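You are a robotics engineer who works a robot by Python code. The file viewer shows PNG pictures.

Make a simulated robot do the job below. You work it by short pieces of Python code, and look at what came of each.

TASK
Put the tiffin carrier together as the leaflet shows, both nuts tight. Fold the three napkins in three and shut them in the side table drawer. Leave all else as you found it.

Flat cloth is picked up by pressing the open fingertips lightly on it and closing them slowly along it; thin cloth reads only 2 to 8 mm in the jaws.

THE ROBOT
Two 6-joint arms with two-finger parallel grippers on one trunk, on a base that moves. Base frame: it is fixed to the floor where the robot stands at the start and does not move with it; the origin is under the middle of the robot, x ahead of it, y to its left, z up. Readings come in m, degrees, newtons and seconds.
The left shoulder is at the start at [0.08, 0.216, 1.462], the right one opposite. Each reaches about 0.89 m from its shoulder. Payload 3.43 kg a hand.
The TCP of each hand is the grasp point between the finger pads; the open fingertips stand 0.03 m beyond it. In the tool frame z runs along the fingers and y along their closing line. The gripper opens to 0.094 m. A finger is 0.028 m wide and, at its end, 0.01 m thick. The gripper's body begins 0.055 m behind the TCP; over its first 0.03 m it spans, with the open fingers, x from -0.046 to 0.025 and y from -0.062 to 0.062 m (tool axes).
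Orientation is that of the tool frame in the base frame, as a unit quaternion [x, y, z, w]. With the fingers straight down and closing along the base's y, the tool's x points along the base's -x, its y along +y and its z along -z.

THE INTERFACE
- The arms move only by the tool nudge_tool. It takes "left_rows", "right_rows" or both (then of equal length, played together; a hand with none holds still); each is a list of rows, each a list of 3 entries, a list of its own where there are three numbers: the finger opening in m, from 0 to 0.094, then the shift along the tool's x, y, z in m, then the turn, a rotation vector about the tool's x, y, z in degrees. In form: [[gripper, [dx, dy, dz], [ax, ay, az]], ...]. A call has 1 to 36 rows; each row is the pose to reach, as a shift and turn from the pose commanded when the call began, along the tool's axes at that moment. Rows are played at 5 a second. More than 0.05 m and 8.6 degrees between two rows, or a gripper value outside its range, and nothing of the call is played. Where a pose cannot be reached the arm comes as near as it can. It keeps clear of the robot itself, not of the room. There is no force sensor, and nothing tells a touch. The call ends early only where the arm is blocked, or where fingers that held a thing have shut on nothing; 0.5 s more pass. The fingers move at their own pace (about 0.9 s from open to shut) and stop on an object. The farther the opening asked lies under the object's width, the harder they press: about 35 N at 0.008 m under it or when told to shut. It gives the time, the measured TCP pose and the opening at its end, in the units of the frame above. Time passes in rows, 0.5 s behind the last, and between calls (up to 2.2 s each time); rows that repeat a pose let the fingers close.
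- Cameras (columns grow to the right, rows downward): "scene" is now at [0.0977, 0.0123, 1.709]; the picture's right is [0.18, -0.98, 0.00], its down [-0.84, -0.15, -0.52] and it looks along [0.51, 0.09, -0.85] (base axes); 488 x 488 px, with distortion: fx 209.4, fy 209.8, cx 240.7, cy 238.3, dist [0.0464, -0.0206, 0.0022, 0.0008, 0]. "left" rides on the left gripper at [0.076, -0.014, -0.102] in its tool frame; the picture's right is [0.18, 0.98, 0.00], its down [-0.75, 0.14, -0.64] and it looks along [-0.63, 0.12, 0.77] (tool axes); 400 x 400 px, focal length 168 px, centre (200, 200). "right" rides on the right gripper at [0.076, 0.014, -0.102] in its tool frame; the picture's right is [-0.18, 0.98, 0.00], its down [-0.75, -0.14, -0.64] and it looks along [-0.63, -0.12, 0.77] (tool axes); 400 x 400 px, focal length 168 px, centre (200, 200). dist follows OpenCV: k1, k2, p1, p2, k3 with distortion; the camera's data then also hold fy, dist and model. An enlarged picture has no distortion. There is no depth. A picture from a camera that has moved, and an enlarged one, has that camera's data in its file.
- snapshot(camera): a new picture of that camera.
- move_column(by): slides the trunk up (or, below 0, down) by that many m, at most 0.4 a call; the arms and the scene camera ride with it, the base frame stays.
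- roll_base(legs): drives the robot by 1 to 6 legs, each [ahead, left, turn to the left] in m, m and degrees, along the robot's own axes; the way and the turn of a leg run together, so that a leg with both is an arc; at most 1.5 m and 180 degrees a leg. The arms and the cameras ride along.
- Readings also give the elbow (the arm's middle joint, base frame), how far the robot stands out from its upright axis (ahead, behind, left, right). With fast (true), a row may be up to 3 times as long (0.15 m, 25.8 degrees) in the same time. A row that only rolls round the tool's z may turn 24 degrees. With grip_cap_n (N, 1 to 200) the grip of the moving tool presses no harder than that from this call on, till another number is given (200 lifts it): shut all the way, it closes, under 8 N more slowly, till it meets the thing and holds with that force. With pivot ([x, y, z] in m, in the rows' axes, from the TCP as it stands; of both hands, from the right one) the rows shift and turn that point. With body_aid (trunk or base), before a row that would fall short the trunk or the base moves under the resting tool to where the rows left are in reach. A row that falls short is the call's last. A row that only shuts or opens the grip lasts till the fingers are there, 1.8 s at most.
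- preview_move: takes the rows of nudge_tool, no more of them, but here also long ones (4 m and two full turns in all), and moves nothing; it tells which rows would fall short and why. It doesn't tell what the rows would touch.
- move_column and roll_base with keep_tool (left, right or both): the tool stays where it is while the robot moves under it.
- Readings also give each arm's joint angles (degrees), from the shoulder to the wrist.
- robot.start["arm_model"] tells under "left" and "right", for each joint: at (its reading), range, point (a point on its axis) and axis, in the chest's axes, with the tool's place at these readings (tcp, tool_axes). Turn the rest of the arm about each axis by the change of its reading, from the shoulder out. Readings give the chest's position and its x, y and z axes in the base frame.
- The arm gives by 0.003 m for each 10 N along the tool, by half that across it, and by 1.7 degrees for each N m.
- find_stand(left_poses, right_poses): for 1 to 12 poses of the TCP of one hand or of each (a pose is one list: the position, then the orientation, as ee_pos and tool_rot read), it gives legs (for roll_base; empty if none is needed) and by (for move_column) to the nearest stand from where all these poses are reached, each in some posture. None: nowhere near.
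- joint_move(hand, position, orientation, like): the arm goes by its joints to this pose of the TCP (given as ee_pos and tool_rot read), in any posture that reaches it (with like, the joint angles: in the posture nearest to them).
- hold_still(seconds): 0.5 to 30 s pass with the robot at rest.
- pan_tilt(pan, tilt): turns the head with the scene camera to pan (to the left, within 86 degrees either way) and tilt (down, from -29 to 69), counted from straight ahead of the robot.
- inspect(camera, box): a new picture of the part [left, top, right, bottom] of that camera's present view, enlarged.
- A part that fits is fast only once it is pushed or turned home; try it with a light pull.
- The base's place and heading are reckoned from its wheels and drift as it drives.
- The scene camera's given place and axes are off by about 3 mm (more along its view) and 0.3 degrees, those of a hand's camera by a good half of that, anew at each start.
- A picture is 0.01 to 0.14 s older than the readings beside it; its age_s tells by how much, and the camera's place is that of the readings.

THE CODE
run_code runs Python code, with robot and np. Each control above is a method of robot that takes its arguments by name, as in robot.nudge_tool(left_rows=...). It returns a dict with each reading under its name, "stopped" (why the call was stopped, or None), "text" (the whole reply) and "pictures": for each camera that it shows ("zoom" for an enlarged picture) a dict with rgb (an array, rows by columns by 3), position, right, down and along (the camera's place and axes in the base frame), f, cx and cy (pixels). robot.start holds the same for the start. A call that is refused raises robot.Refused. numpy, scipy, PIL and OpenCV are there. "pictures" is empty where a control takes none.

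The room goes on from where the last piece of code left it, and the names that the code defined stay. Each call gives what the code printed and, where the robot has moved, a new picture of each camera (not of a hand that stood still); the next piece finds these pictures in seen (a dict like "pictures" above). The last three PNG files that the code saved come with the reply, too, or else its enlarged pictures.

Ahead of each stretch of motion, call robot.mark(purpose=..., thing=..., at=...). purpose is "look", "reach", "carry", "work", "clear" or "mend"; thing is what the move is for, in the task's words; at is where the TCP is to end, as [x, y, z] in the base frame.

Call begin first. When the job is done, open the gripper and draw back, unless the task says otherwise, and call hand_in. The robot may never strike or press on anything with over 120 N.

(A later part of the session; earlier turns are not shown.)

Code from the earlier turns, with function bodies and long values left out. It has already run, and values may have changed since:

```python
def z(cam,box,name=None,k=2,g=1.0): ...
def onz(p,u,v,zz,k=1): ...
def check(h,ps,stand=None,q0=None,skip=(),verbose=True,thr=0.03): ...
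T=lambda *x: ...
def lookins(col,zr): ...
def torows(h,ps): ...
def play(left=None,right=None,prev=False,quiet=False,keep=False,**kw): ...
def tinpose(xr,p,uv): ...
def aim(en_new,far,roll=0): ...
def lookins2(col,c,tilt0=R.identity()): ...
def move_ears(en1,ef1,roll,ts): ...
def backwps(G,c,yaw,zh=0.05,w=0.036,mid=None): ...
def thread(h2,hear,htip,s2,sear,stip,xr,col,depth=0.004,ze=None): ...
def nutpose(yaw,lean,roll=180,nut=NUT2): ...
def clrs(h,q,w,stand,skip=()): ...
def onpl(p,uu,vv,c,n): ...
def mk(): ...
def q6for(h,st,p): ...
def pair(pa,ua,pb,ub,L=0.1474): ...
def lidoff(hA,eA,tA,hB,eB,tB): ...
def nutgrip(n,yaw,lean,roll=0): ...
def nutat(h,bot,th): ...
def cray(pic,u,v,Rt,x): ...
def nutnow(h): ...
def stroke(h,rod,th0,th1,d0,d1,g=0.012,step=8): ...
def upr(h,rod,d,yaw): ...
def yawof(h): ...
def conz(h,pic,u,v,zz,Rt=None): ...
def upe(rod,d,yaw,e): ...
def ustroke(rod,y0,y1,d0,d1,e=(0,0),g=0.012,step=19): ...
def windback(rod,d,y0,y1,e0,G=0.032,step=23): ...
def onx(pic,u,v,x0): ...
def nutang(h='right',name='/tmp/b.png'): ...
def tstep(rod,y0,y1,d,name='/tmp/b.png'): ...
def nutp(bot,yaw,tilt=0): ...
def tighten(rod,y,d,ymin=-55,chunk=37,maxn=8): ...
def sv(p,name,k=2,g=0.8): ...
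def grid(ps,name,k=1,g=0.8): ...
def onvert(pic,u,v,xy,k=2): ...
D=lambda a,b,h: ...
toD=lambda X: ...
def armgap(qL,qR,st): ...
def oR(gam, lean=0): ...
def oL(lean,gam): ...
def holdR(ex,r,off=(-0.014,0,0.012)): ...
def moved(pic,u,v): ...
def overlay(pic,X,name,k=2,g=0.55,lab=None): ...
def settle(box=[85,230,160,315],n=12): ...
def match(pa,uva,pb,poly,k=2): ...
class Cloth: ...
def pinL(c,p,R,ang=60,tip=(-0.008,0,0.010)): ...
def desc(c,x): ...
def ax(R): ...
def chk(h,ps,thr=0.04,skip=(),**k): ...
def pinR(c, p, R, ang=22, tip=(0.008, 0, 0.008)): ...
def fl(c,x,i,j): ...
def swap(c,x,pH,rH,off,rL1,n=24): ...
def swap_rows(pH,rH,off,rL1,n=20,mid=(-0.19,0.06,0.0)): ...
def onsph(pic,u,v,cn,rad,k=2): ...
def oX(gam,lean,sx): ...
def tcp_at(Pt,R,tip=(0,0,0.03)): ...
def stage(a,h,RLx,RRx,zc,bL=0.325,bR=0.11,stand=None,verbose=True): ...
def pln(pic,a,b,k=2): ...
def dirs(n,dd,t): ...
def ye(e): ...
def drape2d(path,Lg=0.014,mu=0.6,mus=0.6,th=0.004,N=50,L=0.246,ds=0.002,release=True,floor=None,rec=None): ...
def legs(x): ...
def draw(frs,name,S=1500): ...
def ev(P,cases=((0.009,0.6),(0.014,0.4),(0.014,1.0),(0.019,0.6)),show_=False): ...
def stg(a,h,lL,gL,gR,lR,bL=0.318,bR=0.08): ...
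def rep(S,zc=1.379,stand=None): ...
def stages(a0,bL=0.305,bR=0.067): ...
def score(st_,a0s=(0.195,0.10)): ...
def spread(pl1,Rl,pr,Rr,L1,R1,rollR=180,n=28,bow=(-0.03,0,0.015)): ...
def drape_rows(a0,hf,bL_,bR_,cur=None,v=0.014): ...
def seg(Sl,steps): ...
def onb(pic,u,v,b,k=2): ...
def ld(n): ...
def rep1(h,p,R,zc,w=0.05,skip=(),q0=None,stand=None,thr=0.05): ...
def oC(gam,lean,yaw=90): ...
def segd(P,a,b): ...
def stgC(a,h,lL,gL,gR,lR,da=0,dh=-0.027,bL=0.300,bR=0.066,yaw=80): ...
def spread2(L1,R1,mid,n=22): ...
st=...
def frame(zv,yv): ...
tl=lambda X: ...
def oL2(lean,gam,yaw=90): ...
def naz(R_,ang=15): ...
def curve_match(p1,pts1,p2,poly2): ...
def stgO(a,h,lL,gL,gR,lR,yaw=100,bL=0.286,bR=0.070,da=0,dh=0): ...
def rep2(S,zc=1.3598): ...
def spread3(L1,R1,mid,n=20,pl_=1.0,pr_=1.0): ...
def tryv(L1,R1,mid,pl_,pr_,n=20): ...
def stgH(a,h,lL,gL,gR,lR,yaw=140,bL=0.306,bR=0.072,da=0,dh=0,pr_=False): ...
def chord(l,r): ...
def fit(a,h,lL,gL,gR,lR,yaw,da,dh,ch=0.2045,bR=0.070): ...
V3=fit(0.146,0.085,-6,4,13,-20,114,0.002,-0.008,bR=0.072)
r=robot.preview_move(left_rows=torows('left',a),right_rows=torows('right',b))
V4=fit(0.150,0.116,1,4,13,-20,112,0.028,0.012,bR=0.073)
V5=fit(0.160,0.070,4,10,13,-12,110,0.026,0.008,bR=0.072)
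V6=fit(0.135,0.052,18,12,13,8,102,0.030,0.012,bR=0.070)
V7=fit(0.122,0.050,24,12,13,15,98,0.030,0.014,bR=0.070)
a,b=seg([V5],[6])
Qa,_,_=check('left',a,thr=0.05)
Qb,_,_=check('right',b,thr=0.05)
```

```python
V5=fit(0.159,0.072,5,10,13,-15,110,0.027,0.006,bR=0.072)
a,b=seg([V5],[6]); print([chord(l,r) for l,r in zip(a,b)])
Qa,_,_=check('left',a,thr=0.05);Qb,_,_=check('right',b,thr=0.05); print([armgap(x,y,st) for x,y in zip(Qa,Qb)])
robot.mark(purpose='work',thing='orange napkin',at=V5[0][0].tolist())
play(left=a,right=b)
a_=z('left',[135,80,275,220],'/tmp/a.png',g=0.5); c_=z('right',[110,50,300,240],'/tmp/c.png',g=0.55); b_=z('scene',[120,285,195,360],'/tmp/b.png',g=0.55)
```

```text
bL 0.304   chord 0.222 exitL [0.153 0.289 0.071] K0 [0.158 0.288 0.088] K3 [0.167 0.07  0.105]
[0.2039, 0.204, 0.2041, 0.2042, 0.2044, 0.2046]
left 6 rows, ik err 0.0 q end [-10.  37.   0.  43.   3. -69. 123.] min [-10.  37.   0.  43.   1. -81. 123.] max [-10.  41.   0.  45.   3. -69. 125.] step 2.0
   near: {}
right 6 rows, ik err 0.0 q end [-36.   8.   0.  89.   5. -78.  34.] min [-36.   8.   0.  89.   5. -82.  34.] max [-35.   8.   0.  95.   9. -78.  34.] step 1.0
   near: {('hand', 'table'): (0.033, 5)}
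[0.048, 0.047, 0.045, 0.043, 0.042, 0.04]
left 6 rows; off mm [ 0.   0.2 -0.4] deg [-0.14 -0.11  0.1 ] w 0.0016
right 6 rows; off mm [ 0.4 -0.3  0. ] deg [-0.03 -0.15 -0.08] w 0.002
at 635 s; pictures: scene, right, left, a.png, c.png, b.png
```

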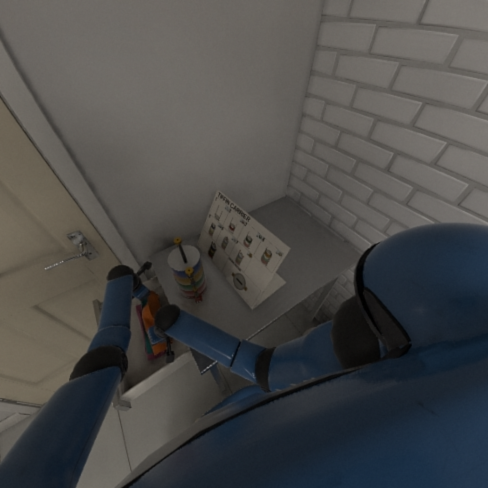

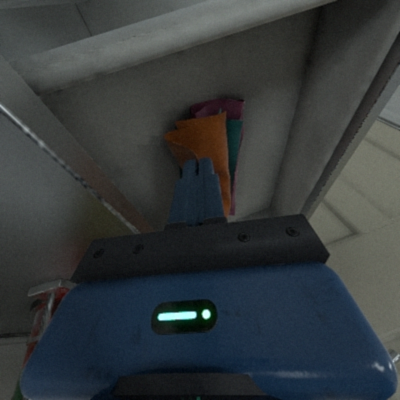

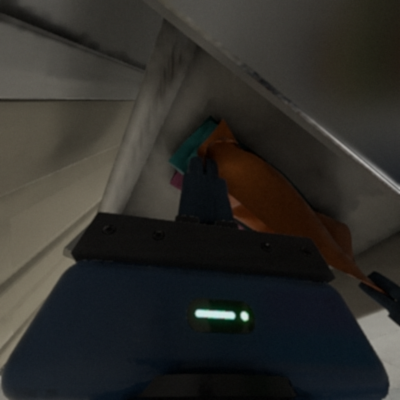

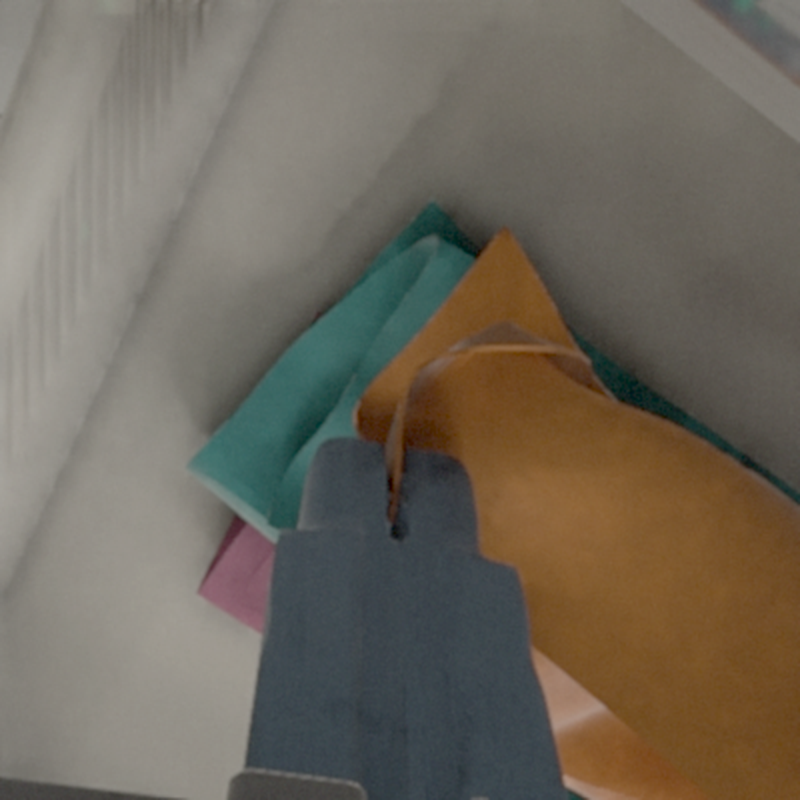

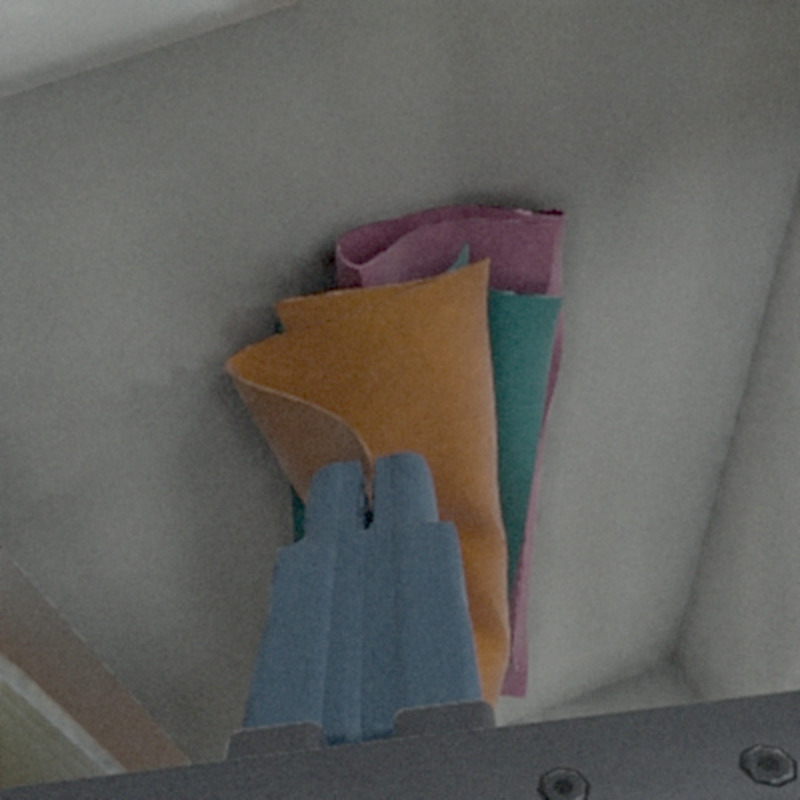

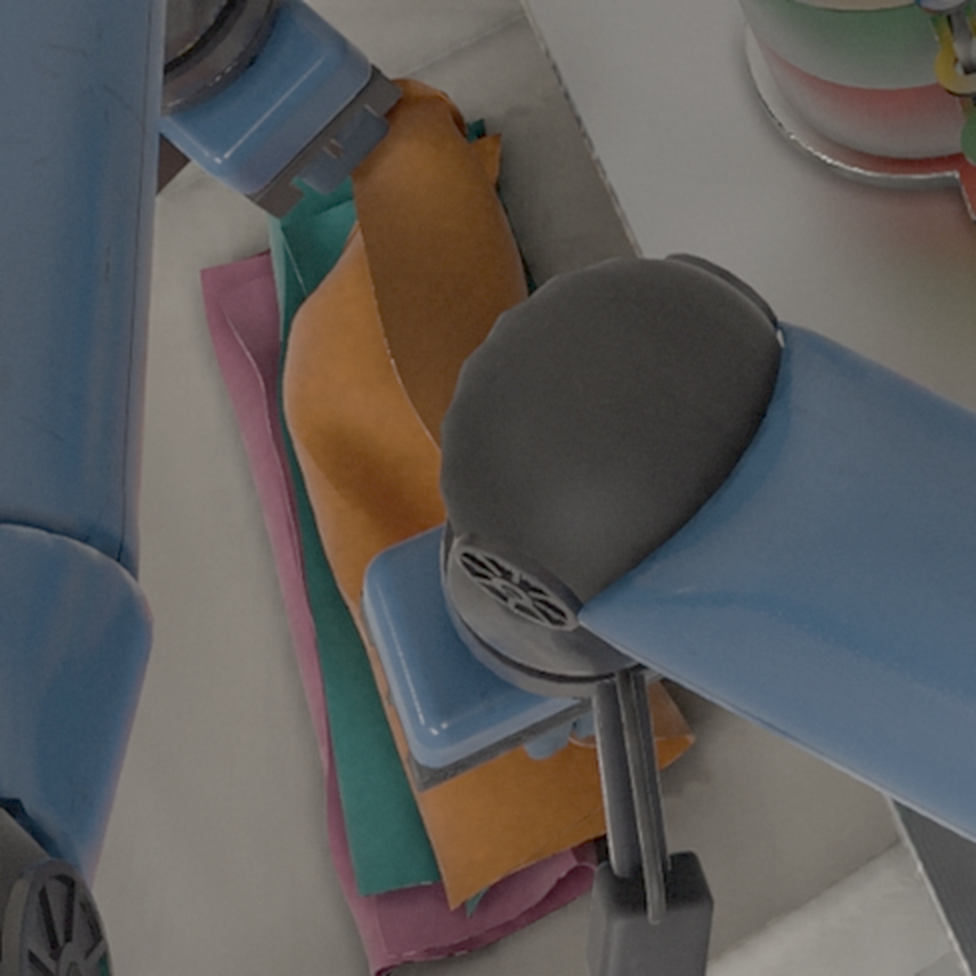

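```python
B0=fit(0.145,0.125,0,6,13,-20,112,0.018,0.008)
B1=fit(0.126,0.164,-4,4,13,-24,114,-0.002,0.006)
B2=fit(0.110,0.172,-5,4,13,-23,115,-0.022,0.002)
B3=fit(0.091,0.122,0,4,13,-18,114,-0.034,-0.006)
a,b=seg([B0,B1,B2,B3],[3,3,2,5]); print([chord(l,r) for l,r in zip(a,b)])
Qa,_,_=check('left',a,thr=0.05);Qb,_,_=check('right',b,thr=0.05); print([armgap(x,y,st) for x,y in zip(Qa,Qb)])
r=robot.preview_move(left_rows=torows('left',a),right_rows=torows('right',b)); print(r['text'])
if 'every row is in reach' in r['text']:
    robot.mark(purpose='mend',thing='orange napkin',at=B3[0][0].tolist())
    play(left=a,right=b)
    a_=z('left',[180,0,400,220],'/tmp/a.png',g=0.55); c_=z('right',[60,40,250,230],'/tmp/c.png',g=0.55); b_=z('scene',[100,280,190,370],'/tmp/b.png',g=0.6)
```

```text
bL 0.304   chord 0.222 exitL [0.13  0.287 0.13 ] K0 [0.136 0.288 0.147] K3 [0.156 0.068 0.157]
bL 0.301   chord 0.221 exitL [0.091 0.283 0.169] K0 [0.099 0.284 0.186] K3 [0.139 0.068 0.195]
bL 0.295   chord 0.221 exitL [0.055 0.276 0.174] K0 [0.063 0.278 0.19 ] K3 [0.123 0.068 0.204]
bL 0.288   chord 0.22 exitL [0.024 0.27  0.113] K0 [0.031 0.272 0.13 ] K3 [0.101 0.068 0.155]
[0.2048, 0.2046, 0.2045, 0.2043, 0.2043, 0.2046, 0.2043, 0.2045, 0.2045, 0.2044, 0.2044, 0.2045, 0.2045]
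left 13 rows, ik err 0.0 q end [  2.  33.   0.  58.  -0. -88. 116.] min [ -9.  33.   0.  47.  -6. -97. 116.] max [  2.  38.   0.  65.   1. -75. 125.] step 5.0
   near: {('hand', 'dfront'): (0.028, 12)}
right 13 rows, ik err 0.0 q end [-43.  14.   0.  90.   5. -82.  42.] min [-43.   8.   0.  90.   5. -88.  35.] max [-36.  14.   0. 102.  12. -80.  42.] step 3.0
   near: {('hand', 'table'): (0.049, 0)}
[0.042, 0.044, 0.043, 0.038, 0.034, 0.031, 0.03, 0.029, 0.031, 0.033, 0.035, 0.038, 0.041]
every row is in reach
left 13 rows; off mm [-0.4  0.8  0.2] deg [0.38 0.14 0.01] w 0.0016
right 13 rows; off mm [-0.1  0.1 -0.1] deg [-0.13 -0.03  0.06] w 0.002
at 638 s; pictures: scene, right, left, a.png, c.png, b.png
```

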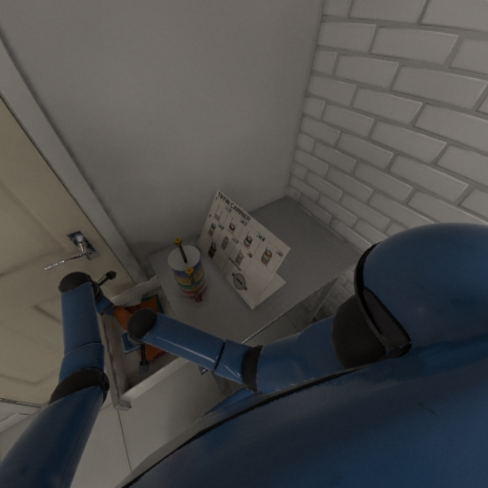

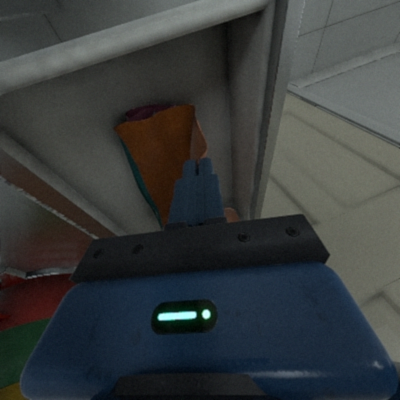

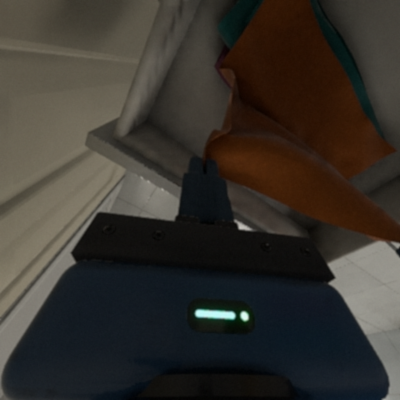

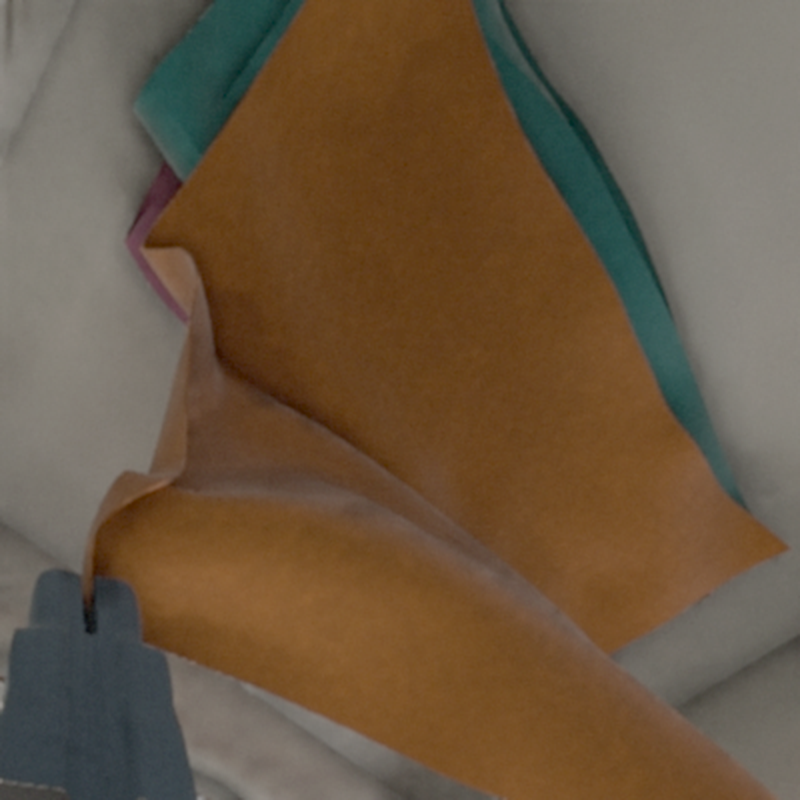

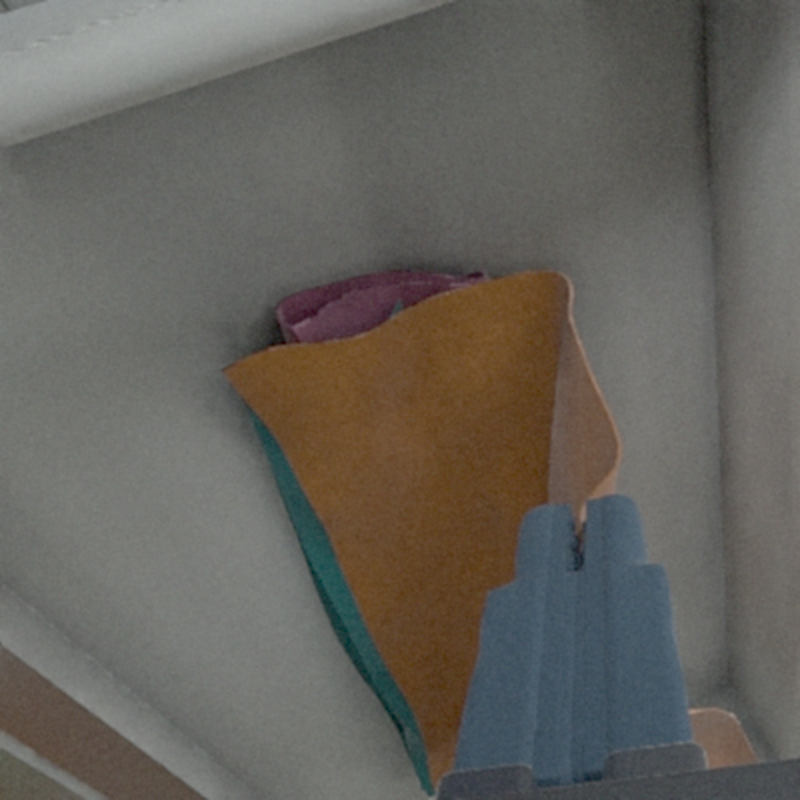

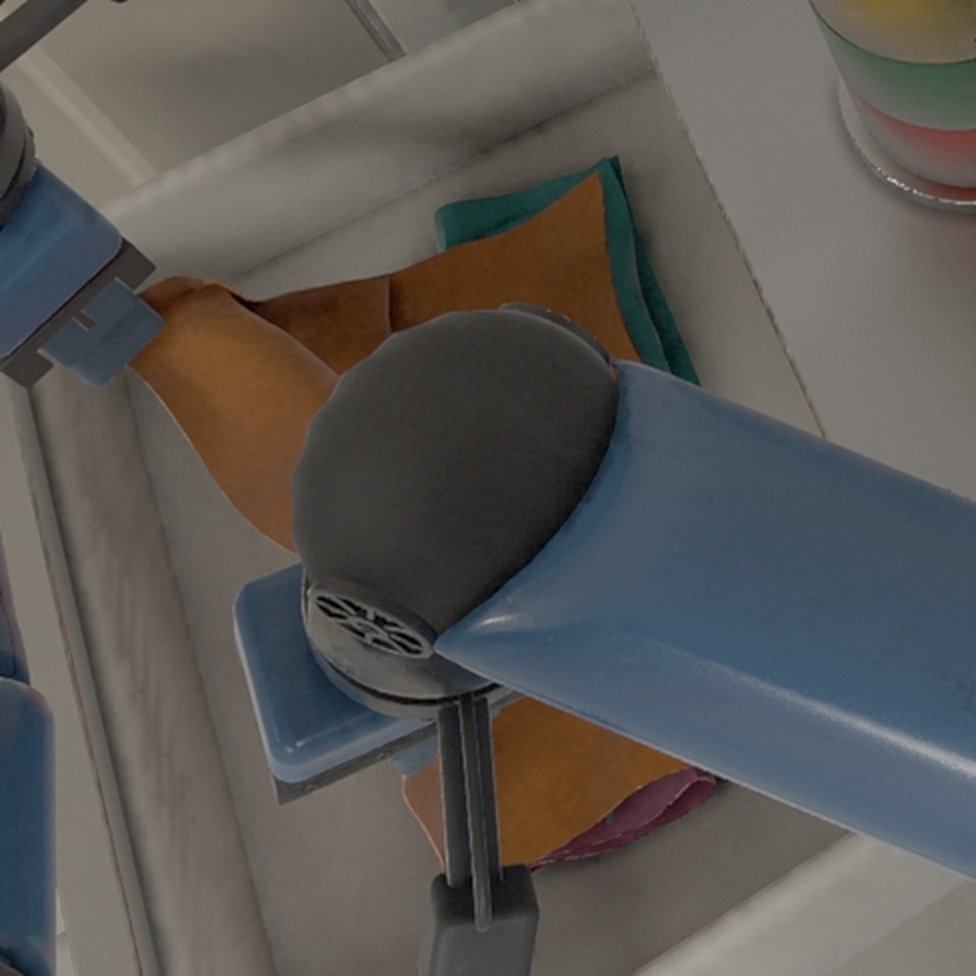

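```python
C1=fit(0.098,0.111,0,6,13,-20,118,0.004,-0.007)
C2=fit(0.135,0.088,2,8,13,-18,118,0.013,-0.004,bR=0.071)
a,b=seg([C1,C2],[4,4]); print([chord(l,r) for l,r in zip(a,b)])
Qa,_,_=check('left',a,thr=0.05);Qb,_,_=check('right',b,thr=0.05); print([armgap(x,y,st) for x,y in zip(Qa,Qb)])
robot.mark(purpose='work',thing='orange napkin',at=C2[0][0].tolist())
play(left=a,right=b)
a_=z('left',[150,60,290,200],'/tmp/a.png',g=0.5); c_=z('right',[100,40,290,230],'/tmp/c.png',g=0.55); b_=z('scene',[115,285,190,365],'/tmp/b.png',g=0.55)
```

```text
bL 0.302   chord 0.221 exitL [0.071 0.282 0.1  ] K0 [0.077 0.283 0.117] K3 [0.109 0.068 0.143]
bL 0.305   chord 0.221 exitL [0.117 0.285 0.078] K0 [0.122 0.286 0.096] K3 [0.145 0.069 0.121]
[0.2045, 0.204, 0.204, 0.2045, 0.2045, 0.2045, 0.2045, 0.2045]
left 8 rows, ik err 0.0 q end [ -7.  37.   0.  46.   0. -74. 129.] min [ -7.  34.   0.  46.  -1. -86. 118.] max [  0.  37.   0.  57.   0. -74. 129.] step 2.0
   near: {('hand', 'dfront'): (0.034, 0)}
right 8 rows, ik err 0.0 q end [-38.   9.   0.  90.   7. -78.  36.] min [-42.   9.   0.  90.   6. -82.  36.] max [-38.  13.   0.  90.   7. -78.  41.] step 1.0
   near: {}
[0.04, 0.038, 0.036, 0.034, 0.037, 0.039, 0.04, 0.042]
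left 8 rows; off mm [ 0.7 -1.  -0. ] deg [-0.25 -0.04 -0.26] w 0.0016
right 8 rows; off mm [-0.   0.   0.4] deg [-0.16  0.14 -0.08] w 0.002
at 641 s; pictures: scene, right, left, a.png, c.png, b.png
```

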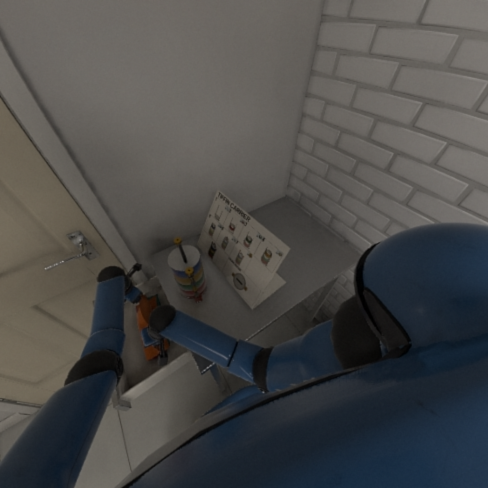

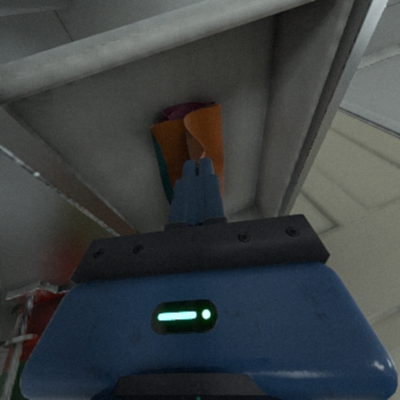

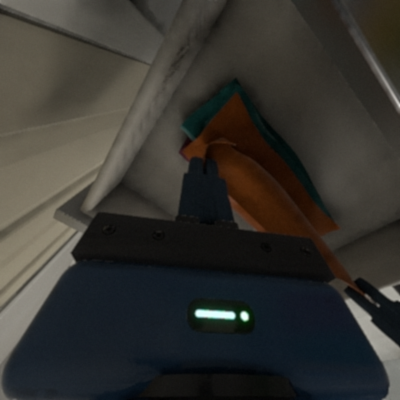

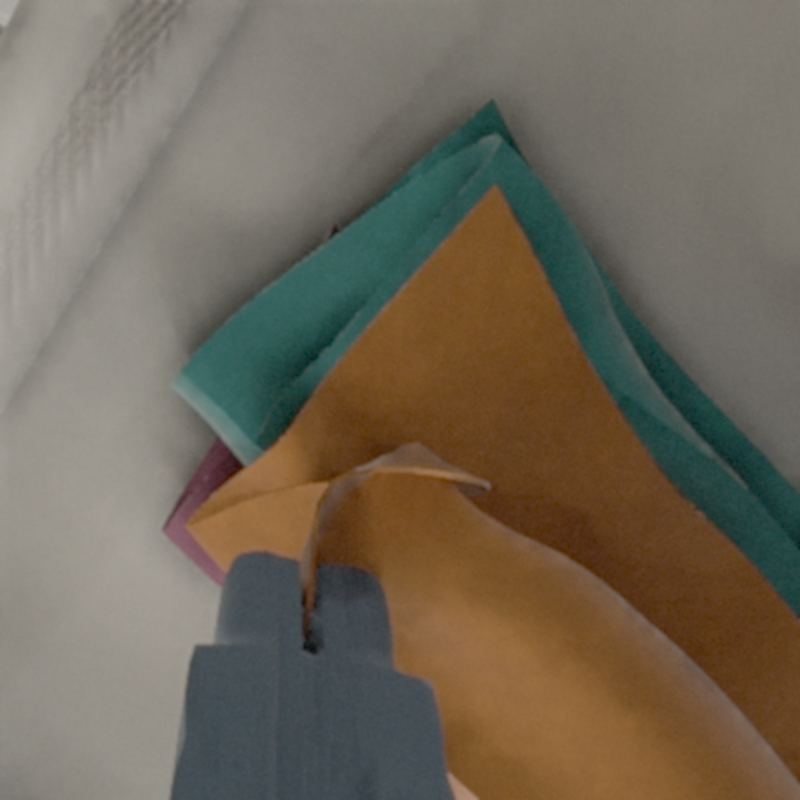

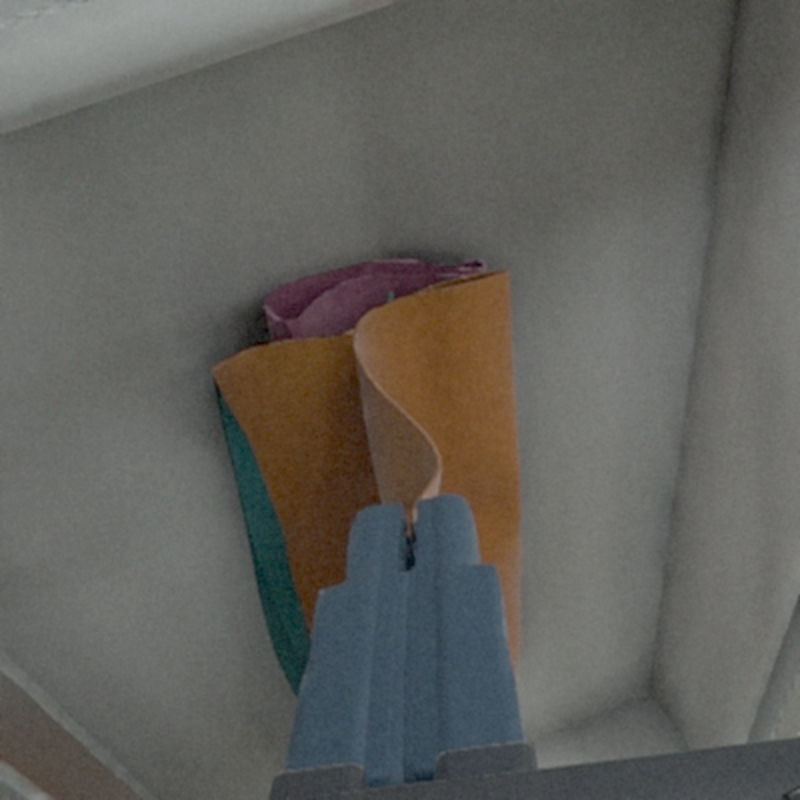

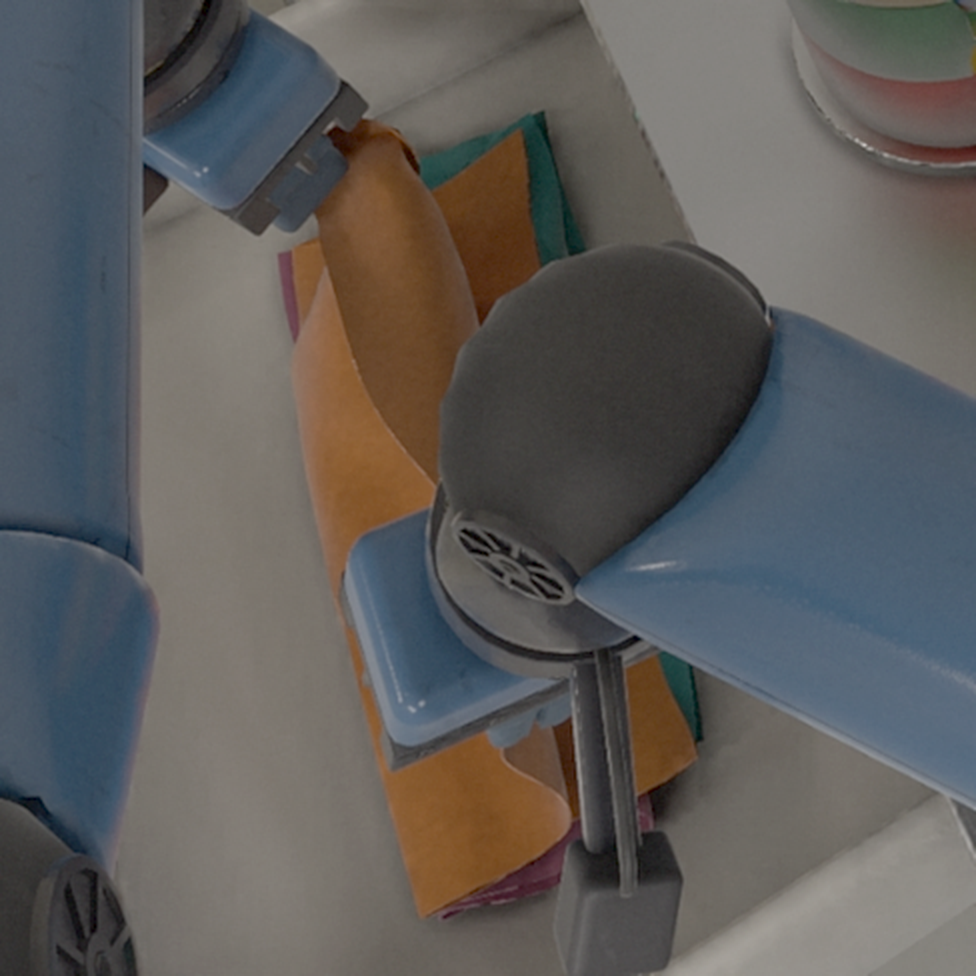

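```python
X,res=T((b_,420,917),(c_,508,271)); print('fold near',toD(X).round(3),res)
X,res=T((b_,697,760),(c_,212,368)); print('K2',toD(X).round(3),res)
X,res=T((b_,291,248),(a_,186,526)); print('fold far',toD(X).round(3),res)
X,res=T((b_,522,128),(a_,497,186)); print('K1',toD(X).round(3),res)
for hh in (0.02,0.03): print(hh,'line',[toD(onz(b_,u,v,0.7+hh,2)).round(3) for u,v in [(385,790),(340,610),(310,490),(293,370)]],'edge',[toD(onz(c_,u,v,0.7+hh,2)).round(3) for u,v in [(255,450),(280,530),(305,630)]],[toD(onz(a_,u,v,0.7+hh,2)).round(3) for u,v in [(620,400),(700,510),(795,610)]])
```

```text
fold near [0.084 0.068 0.025] [0.0006707819898399127, 0.000670781989839848]
K2 [0.169 0.07  0.011] [0.00037006758257941984, 0.00037006758257939035]
fold far [0.11  0.308 0.025] [0.00042071732493441236, 0.00042071732493441404]
K1 [0.194 0.302 0.033] [0.0026435063535536953, 0.0026435063535536966]
0.02 line [array([0.085, 0.112, 0.02 ]), array([0.089, 0.175, 0.02 ]), array([0.091, 0.22 , 0.02 ]), array([0.098, 0.265, 0.02 ])] edge [array([0.167, 0.093, 0.02 ]), array([0.17 , 0.124, 0.02 ]), array([0.177, 0.172, 0.02 ])] [array([0.182, 0.258, 0.02 ]), array([0.178, 0.23 , 0.02 ]), array([0.177, 0.198, 0.02 ])]
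0.03 line [array([0.087, 0.108, 0.03 ]), array([0.091, 0.17 , 0.03 ]), array([0.093, 0.214, 0.03 ]), array([0.1  , 0.259, 0.03 ])] edge [array([0.167, 0.087, 0.03 ]), array([0.17 , 0.116, 0.03 ]), array([0.176, 0.162, 0.03 ])] [array([0.182, 0.261, 0.03 ]), array([0.178, 0.234, 0.03 ]), array([0.178, 0.204, 0.03 ])]
at 641 s; pictures: none, as the robot has not moved
```

```python
D1=fit(0.158,0.062,7,10,13,-14,114,0.022,0.002,bR=0.072)
D2=fit(0.141,0.043,19,12,16,-9,106,0.028,0.015,bR=0.073)
D3=fit(0.102,0.035,29,12,18,-5,100,0.046,0.029,bR=0.074)
rep2([D1,D2,D3])
a,b=seg([D1],[4]); print([chord(l,r) for l,r in zip(a,b)])
Qa,_,_=check('left',a,thr=0.05);Qb,_,_=check('right',b,thr=0.05); print([armgap(x,y,st) for x,y in zip(Qa,Qb)])
robot.mark(purpose='work',thing='orange napkin',at=D1[0][0].tolist())
play(left=a,right=b)
a_=z('left',[130,70,290,230],'/tmp/a.png',g=0.5); c_=z('right',[110,50,300,240],'/tmp/c.png',g=0.55); b_=z('scene',[115,285,190,365],'/tmp/b.png',g=0.55)
```

```text
bL 0.305   chord 0.222 exitL [0.148 0.288 0.055] K0 [0.152 0.287 0.073] K3 [0.166 0.07  0.095]
bL 0.301   chord 0.222 exitL [0.137 0.288 0.042] K0 [0.138 0.287 0.061] K3 [0.146 0.069 0.077]
bL 0.298   chord 0.222 exitL [0.118 0.289 0.043] K0 [0.116 0.287 0.061] K3 [0.105 0.069 0.069]
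L [ -8.  38.   0.  38.   5. -65. 125.] 0.0 R [-37.   9.   0.  87.   4. -77.  35.] 0.0 gap 0.045 {} {}
L [ -3.  36.   0.  39.  20. -61. 107.] 0.0 R [-42.  11.   0.  81.  -3. -74.  40.] 0.0 gap 0.043 {} {}
L [  3.  37.   0.  34.  33. -61.  89.] 0.0 R [-48.  17.   0.  71. -10. -72.  47.] 0.0 gap 0.028 {'hand-dfront': 0.036} {}
[0.2037, 0.2039, 0.2042, 0.2046]
left 4 rows, ik err 0.0 q end [ -8.  38.   0.  39.   5. -65. 125.] min [ -8.  37.   0.  39.   2. -72. 125.] max [ -8.  38.   0.  44.   5. -65. 128.] step 2.0
   near: {}
right 4 rows, ik err 0.0 q end [-37.   9.   0.  87.   4. -77.  35.] min [-38.   9.   0.  87.   4. -78.  35.] max [-37.   9.   0.  89.   7. -77.  36.] step 1.0
   near: {('hand', 'table'): (0.025, 3)}
[0.042, 0.043, 0.043, 0.044]
left 4 rows; off mm [0.3 0.3 0.4] deg [0.2  0.21 0.16] w 0.0016
right 4 rows; off mm [-0.   0.  -0.3] deg [ 0.16 -0.08  0.1 ] w 0.002
at 642 s; pictures: scene, right, left, a.png, c.png, b.png
```

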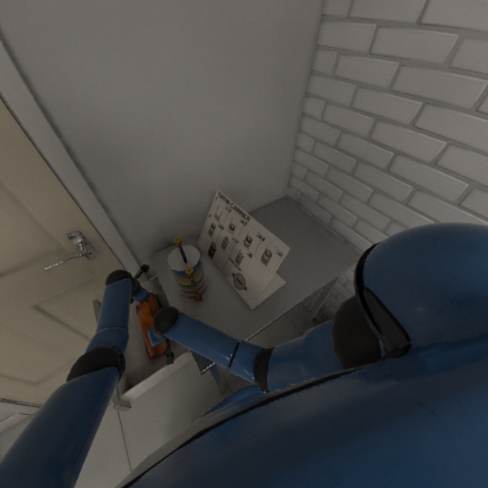

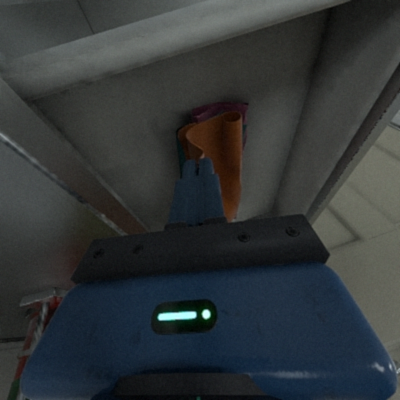

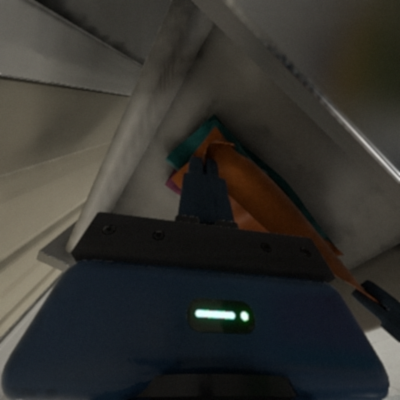

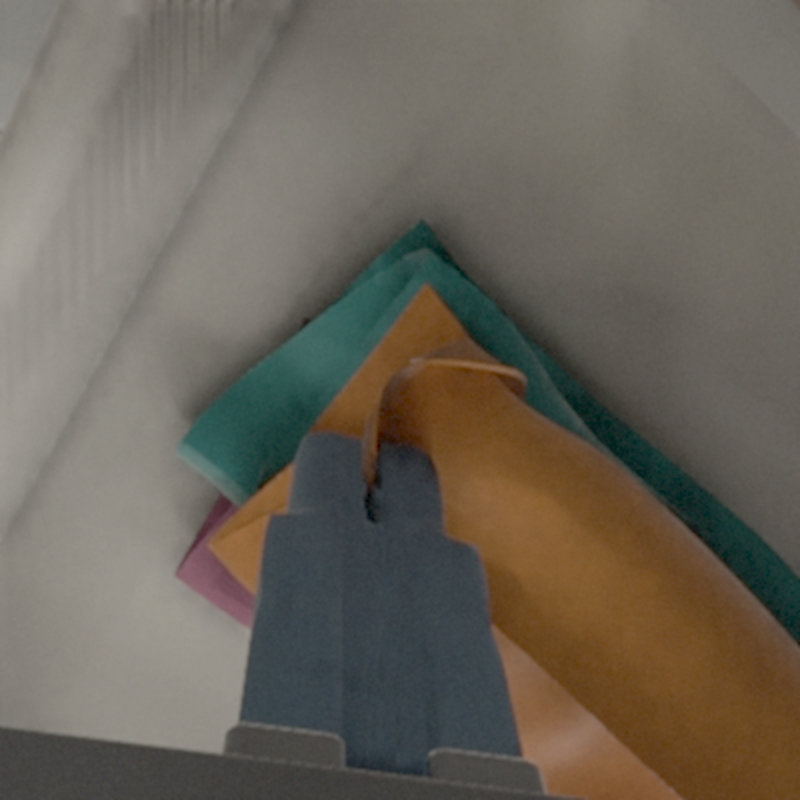

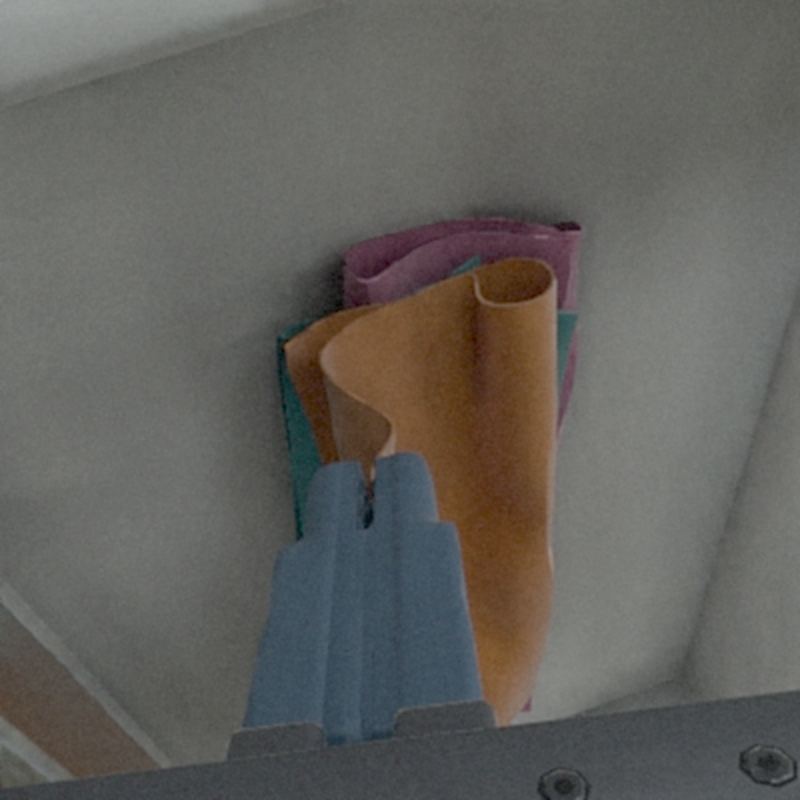

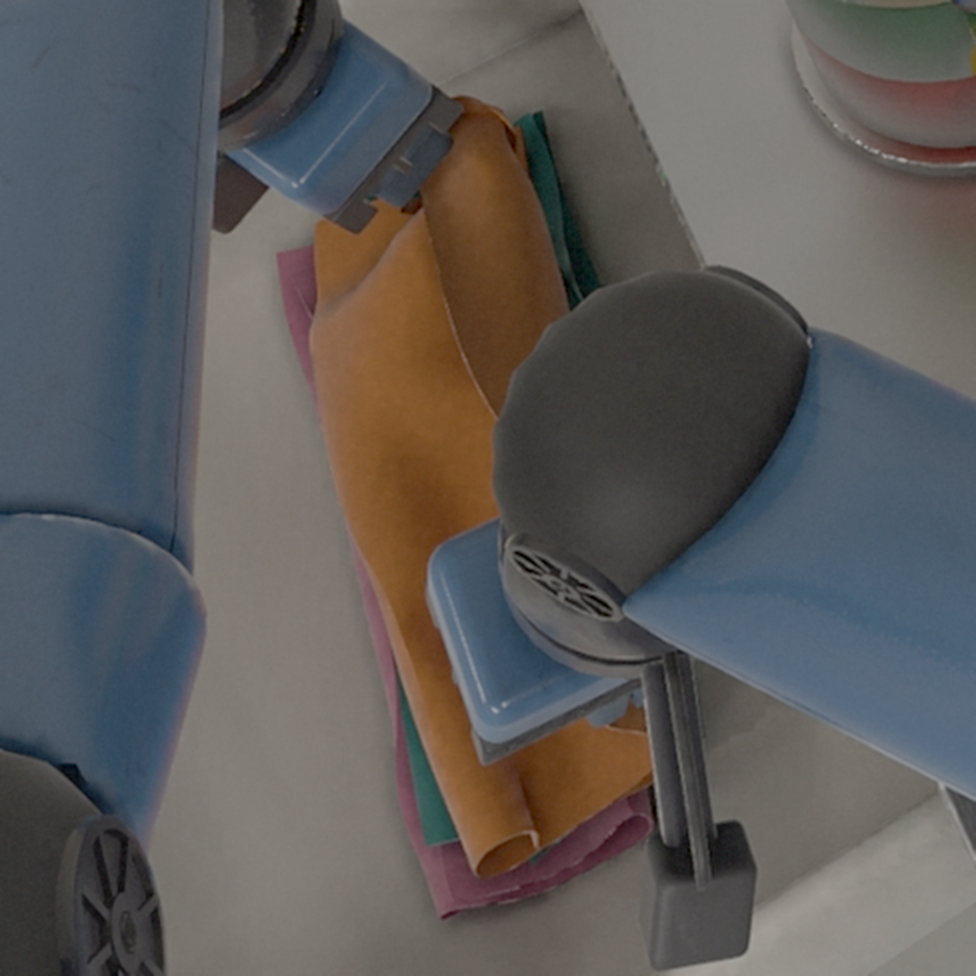

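```python
P=match(b_,[(478,874),(485,848),(505,838),(530,832),(537,848),(560,838),(600,813),(650,783)],c_,[(520,259),(545,262),(555,280),(550,298),(520,305),(490,303),(477,290),(474,275),(440,283),(400,302),(355,322),(330,342),(321,362),(335,385),(370,408),(392,430),(385,455)]); print([toD(x).round(3) for x in P])
for hh in (0.03,0.04,0.05): print(hh,[toD(onz(c_,u,v,0.7+hh,2)).round(3) for u,v in [(556,285),(476,280),(321,362),(284,347)]],'far',toD(onz(a_,209,545,0.7+hh,2)).round(3),toD(onz(a_,428,284,0.7+hh,2)).round(3))
```

```text
(478, 874) [ 0.434  -0.0212  0.7342] 0.0
(485, 848) [ 0.4365 -0.0134  0.7303] 0.0
(505, 838) [0.4315 0.0059 0.6799] 0.0
(530, 832) [0.4365 0.0087 0.6675] 0.0001
(537, 848) [ 0.4494 -0.0183  0.7238] 0.0
(560, 838) [ 0.4549 -0.016   0.7165] 0.0
(600, 813) [ 0.4694 -0.0177  0.7249] 0.0
(650, 783) [ 0.4984 -0.0449  0.801 ] 0.0
[array([0.104, 0.067, 0.034]), array([0.108, 0.074, 0.03 ]), array([ 0.105,  0.094, -0.02 ]), array([ 0.11 ,  0.096, -0.032]), array([0.12 , 0.068, 0.024]), array([0.126, 0.069, 0.017]), array([0.14 , 0.066, 0.025]), array([0.166, 0.036, 0.101])]
0.03 [array([0.101, 0.072, 0.03 ]), array([0.122, 0.064, 0.03 ]), array([0.163, 0.072, 0.03 ]), array([0.17 , 0.065, 0.03 ])] far [0.122 0.308 0.03 ] [0.192 0.302 0.03 ]
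0.04 [array([0.106, 0.066, 0.04 ]), array([0.125, 0.059, 0.04 ]), array([0.164, 0.066, 0.04 ]), array([0.171, 0.059, 0.04 ])] far [0.127 0.309 0.04 ] [0.193 0.303 0.04 ]
0.05 [array([0.111, 0.06 , 0.05 ]), array([0.129, 0.053, 0.05 ]), array([0.165, 0.06 , 0.05 ]), array([0.171, 0.054, 0.05 ])] far [0.131 0.309 0.05 ] [0.194 0.303 0.05 ]
at 642 s; pictures: none, as the robot has not moved
```

```python
for lL,gR,lR in [(14,14,-6),(18,16,-6),(14,16,-8)]:
    E1=fit(0.177,0.064,lL,10,gR,lR,112,0.024,0.006,bR=0.073)
    a,b=seg([E1],[3])
    Qa,_,_=check('left',a,thr=0.05);Qb,_,_=check('right',b,thr=0.05); print([armgap(x,y,st) for x,y in zip(Qa,Qb)])
```

```text
bL 0.305   chord 0.222 exitL [0.17  0.288 0.057] K0 [0.172 0.288 0.076] K3 [0.18  0.071 0.098]
left 3 rows, ik err 0.0 q end [ -8.  38.   0.  39.  13. -64. 120.] min [ -8.  38.   0.  39.   7. -65. 120.] max [ -8.  38.   0.  39.  13. -64. 124.] step 3.0
   near: {('hand', 'table'): (0.048, 2)}
right 3 rows, ik err 0.0 q end [-39.  10.   0.  87.  -3. -82.  36.] min [-39.   9.   0.  87.  -3. -82.  35.] max [-38.  10.   0.  87.   2. -79.  36.] step 2.0
   near: {('hand', 'table'): (0.028, 0)}
[0.04, 0.036, 0.032]
bL 0.303   chord 0.221 exitL [0.171 0.286 0.055] K0 [0.172 0.286 0.074] K3 [0.18  0.069 0.098]
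left 3 rows, ik err 0.0 q end [ -6.  37.   0.  39.  18. -64. 117.] min [ -8.  37.   0.  39.   9. -65. 117.] max [ -6.  37.   0.  40.  18. -64. 123.] step 4.0
   near: {}
right 3 rows, ik err 0.0 q end [-40.   9.   0.  88.  -5. -80.  37.] min [-40.   9.   0.  87.  -5. -80.  36.] max [-38.   9.   0.  88.   1. -78.  37.] step 3.0
   near: {('hand', 'table'): (0.027, 0)}
[0.043, 0.042, 0.042]
bL 0.303   chord 0.221 exitL [0.17  0.287 0.057] K0 [0.172 0.286 0.076] K3 [0.181 0.069 0.098]
left 3 rows, ik err 0.0 q end [ -8.  37.   0.  39.  13. -65. 120.] min [ -8.  37.   0.  39.   7. -65. 120.] max [ -8.  38.   0.  40.  13. -65. 124.] step 3.0
   near: {('hand', 'table'): (0.048, 2)}
right 3 rows, ik err 0.0 q end [-39.   8.   0.  89.  -3. -79.  37.] min [-39.   8.   0.  88.  -3. -79.  35.] max [-38.   8.   0.  89.   2. -78.  37.] step 2.0
   near: {('hand', 'table'): (0.026, 0)}
[0.043, 0.042, 0.042]
at 642 s; pictures: none, as the robot has not moved
```

```python
E1=fit(0.177,0.062,15,10,16,-7,112,0.016,0.003,bR=0.073)
a,b=seg([E1],[3])
Qa,_,_=check('left',a,thr=0.05);Qb,_,_=check('right',b,thr=0.05); print([armgap(x,y,st) for x,y in zip(Qa,Qb)])
robot.mark(purpose='work',thing='orange napkin',at=E1[0][0].tolist())
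play(left=a,right=b)
a_=z('left',[120,80,280,240],'/tmp/a.png',g=0.5); c_=z('right',[130,70,320,260],'/tmp/c.png',g=0.55); b_=z('scene',[115,285,190,365],'/tmp/b.png',g=0.55)
```

```text
bL 0.302   chord 0.221 exitL [0.162 0.285 0.052] K0 [0.164 0.285 0.07 ] K3 [0.181 0.069 0.096]
left 3 rows, ik err 0.0 q end [ -7.  37.   0.  39.  14. -64. 119.] min [ -8.  37.   0.  39.   8. -65. 119.] max [ -7.  37.   0.  39.  14. -64. 123.] step 3.0
   near: {}
right 3 rows, ik err 0.0 q end [-39.   8.   0.  88.  -4. -79.  37.] min [-39.   8.   0.  87.  -4. -79.  36.] max [-38.   9.   0.  88.   1. -78.  37.] step 3.0
   near: {('hand', 'table'): (0.026, 0)}
[0.043, 0.044, 0.044]
left 3 rows; off mm [ 0.3 -0.7 -0.3] deg [-0.09 -0.07 -0.06] w 0.0016
right 3 rows; off mm [ 0.  -0.   0.9] deg [-0.13  0.01 -0.32] w 0.002
at 644 s; pictures: scene, right, left, a.png, c.png, b.png
```

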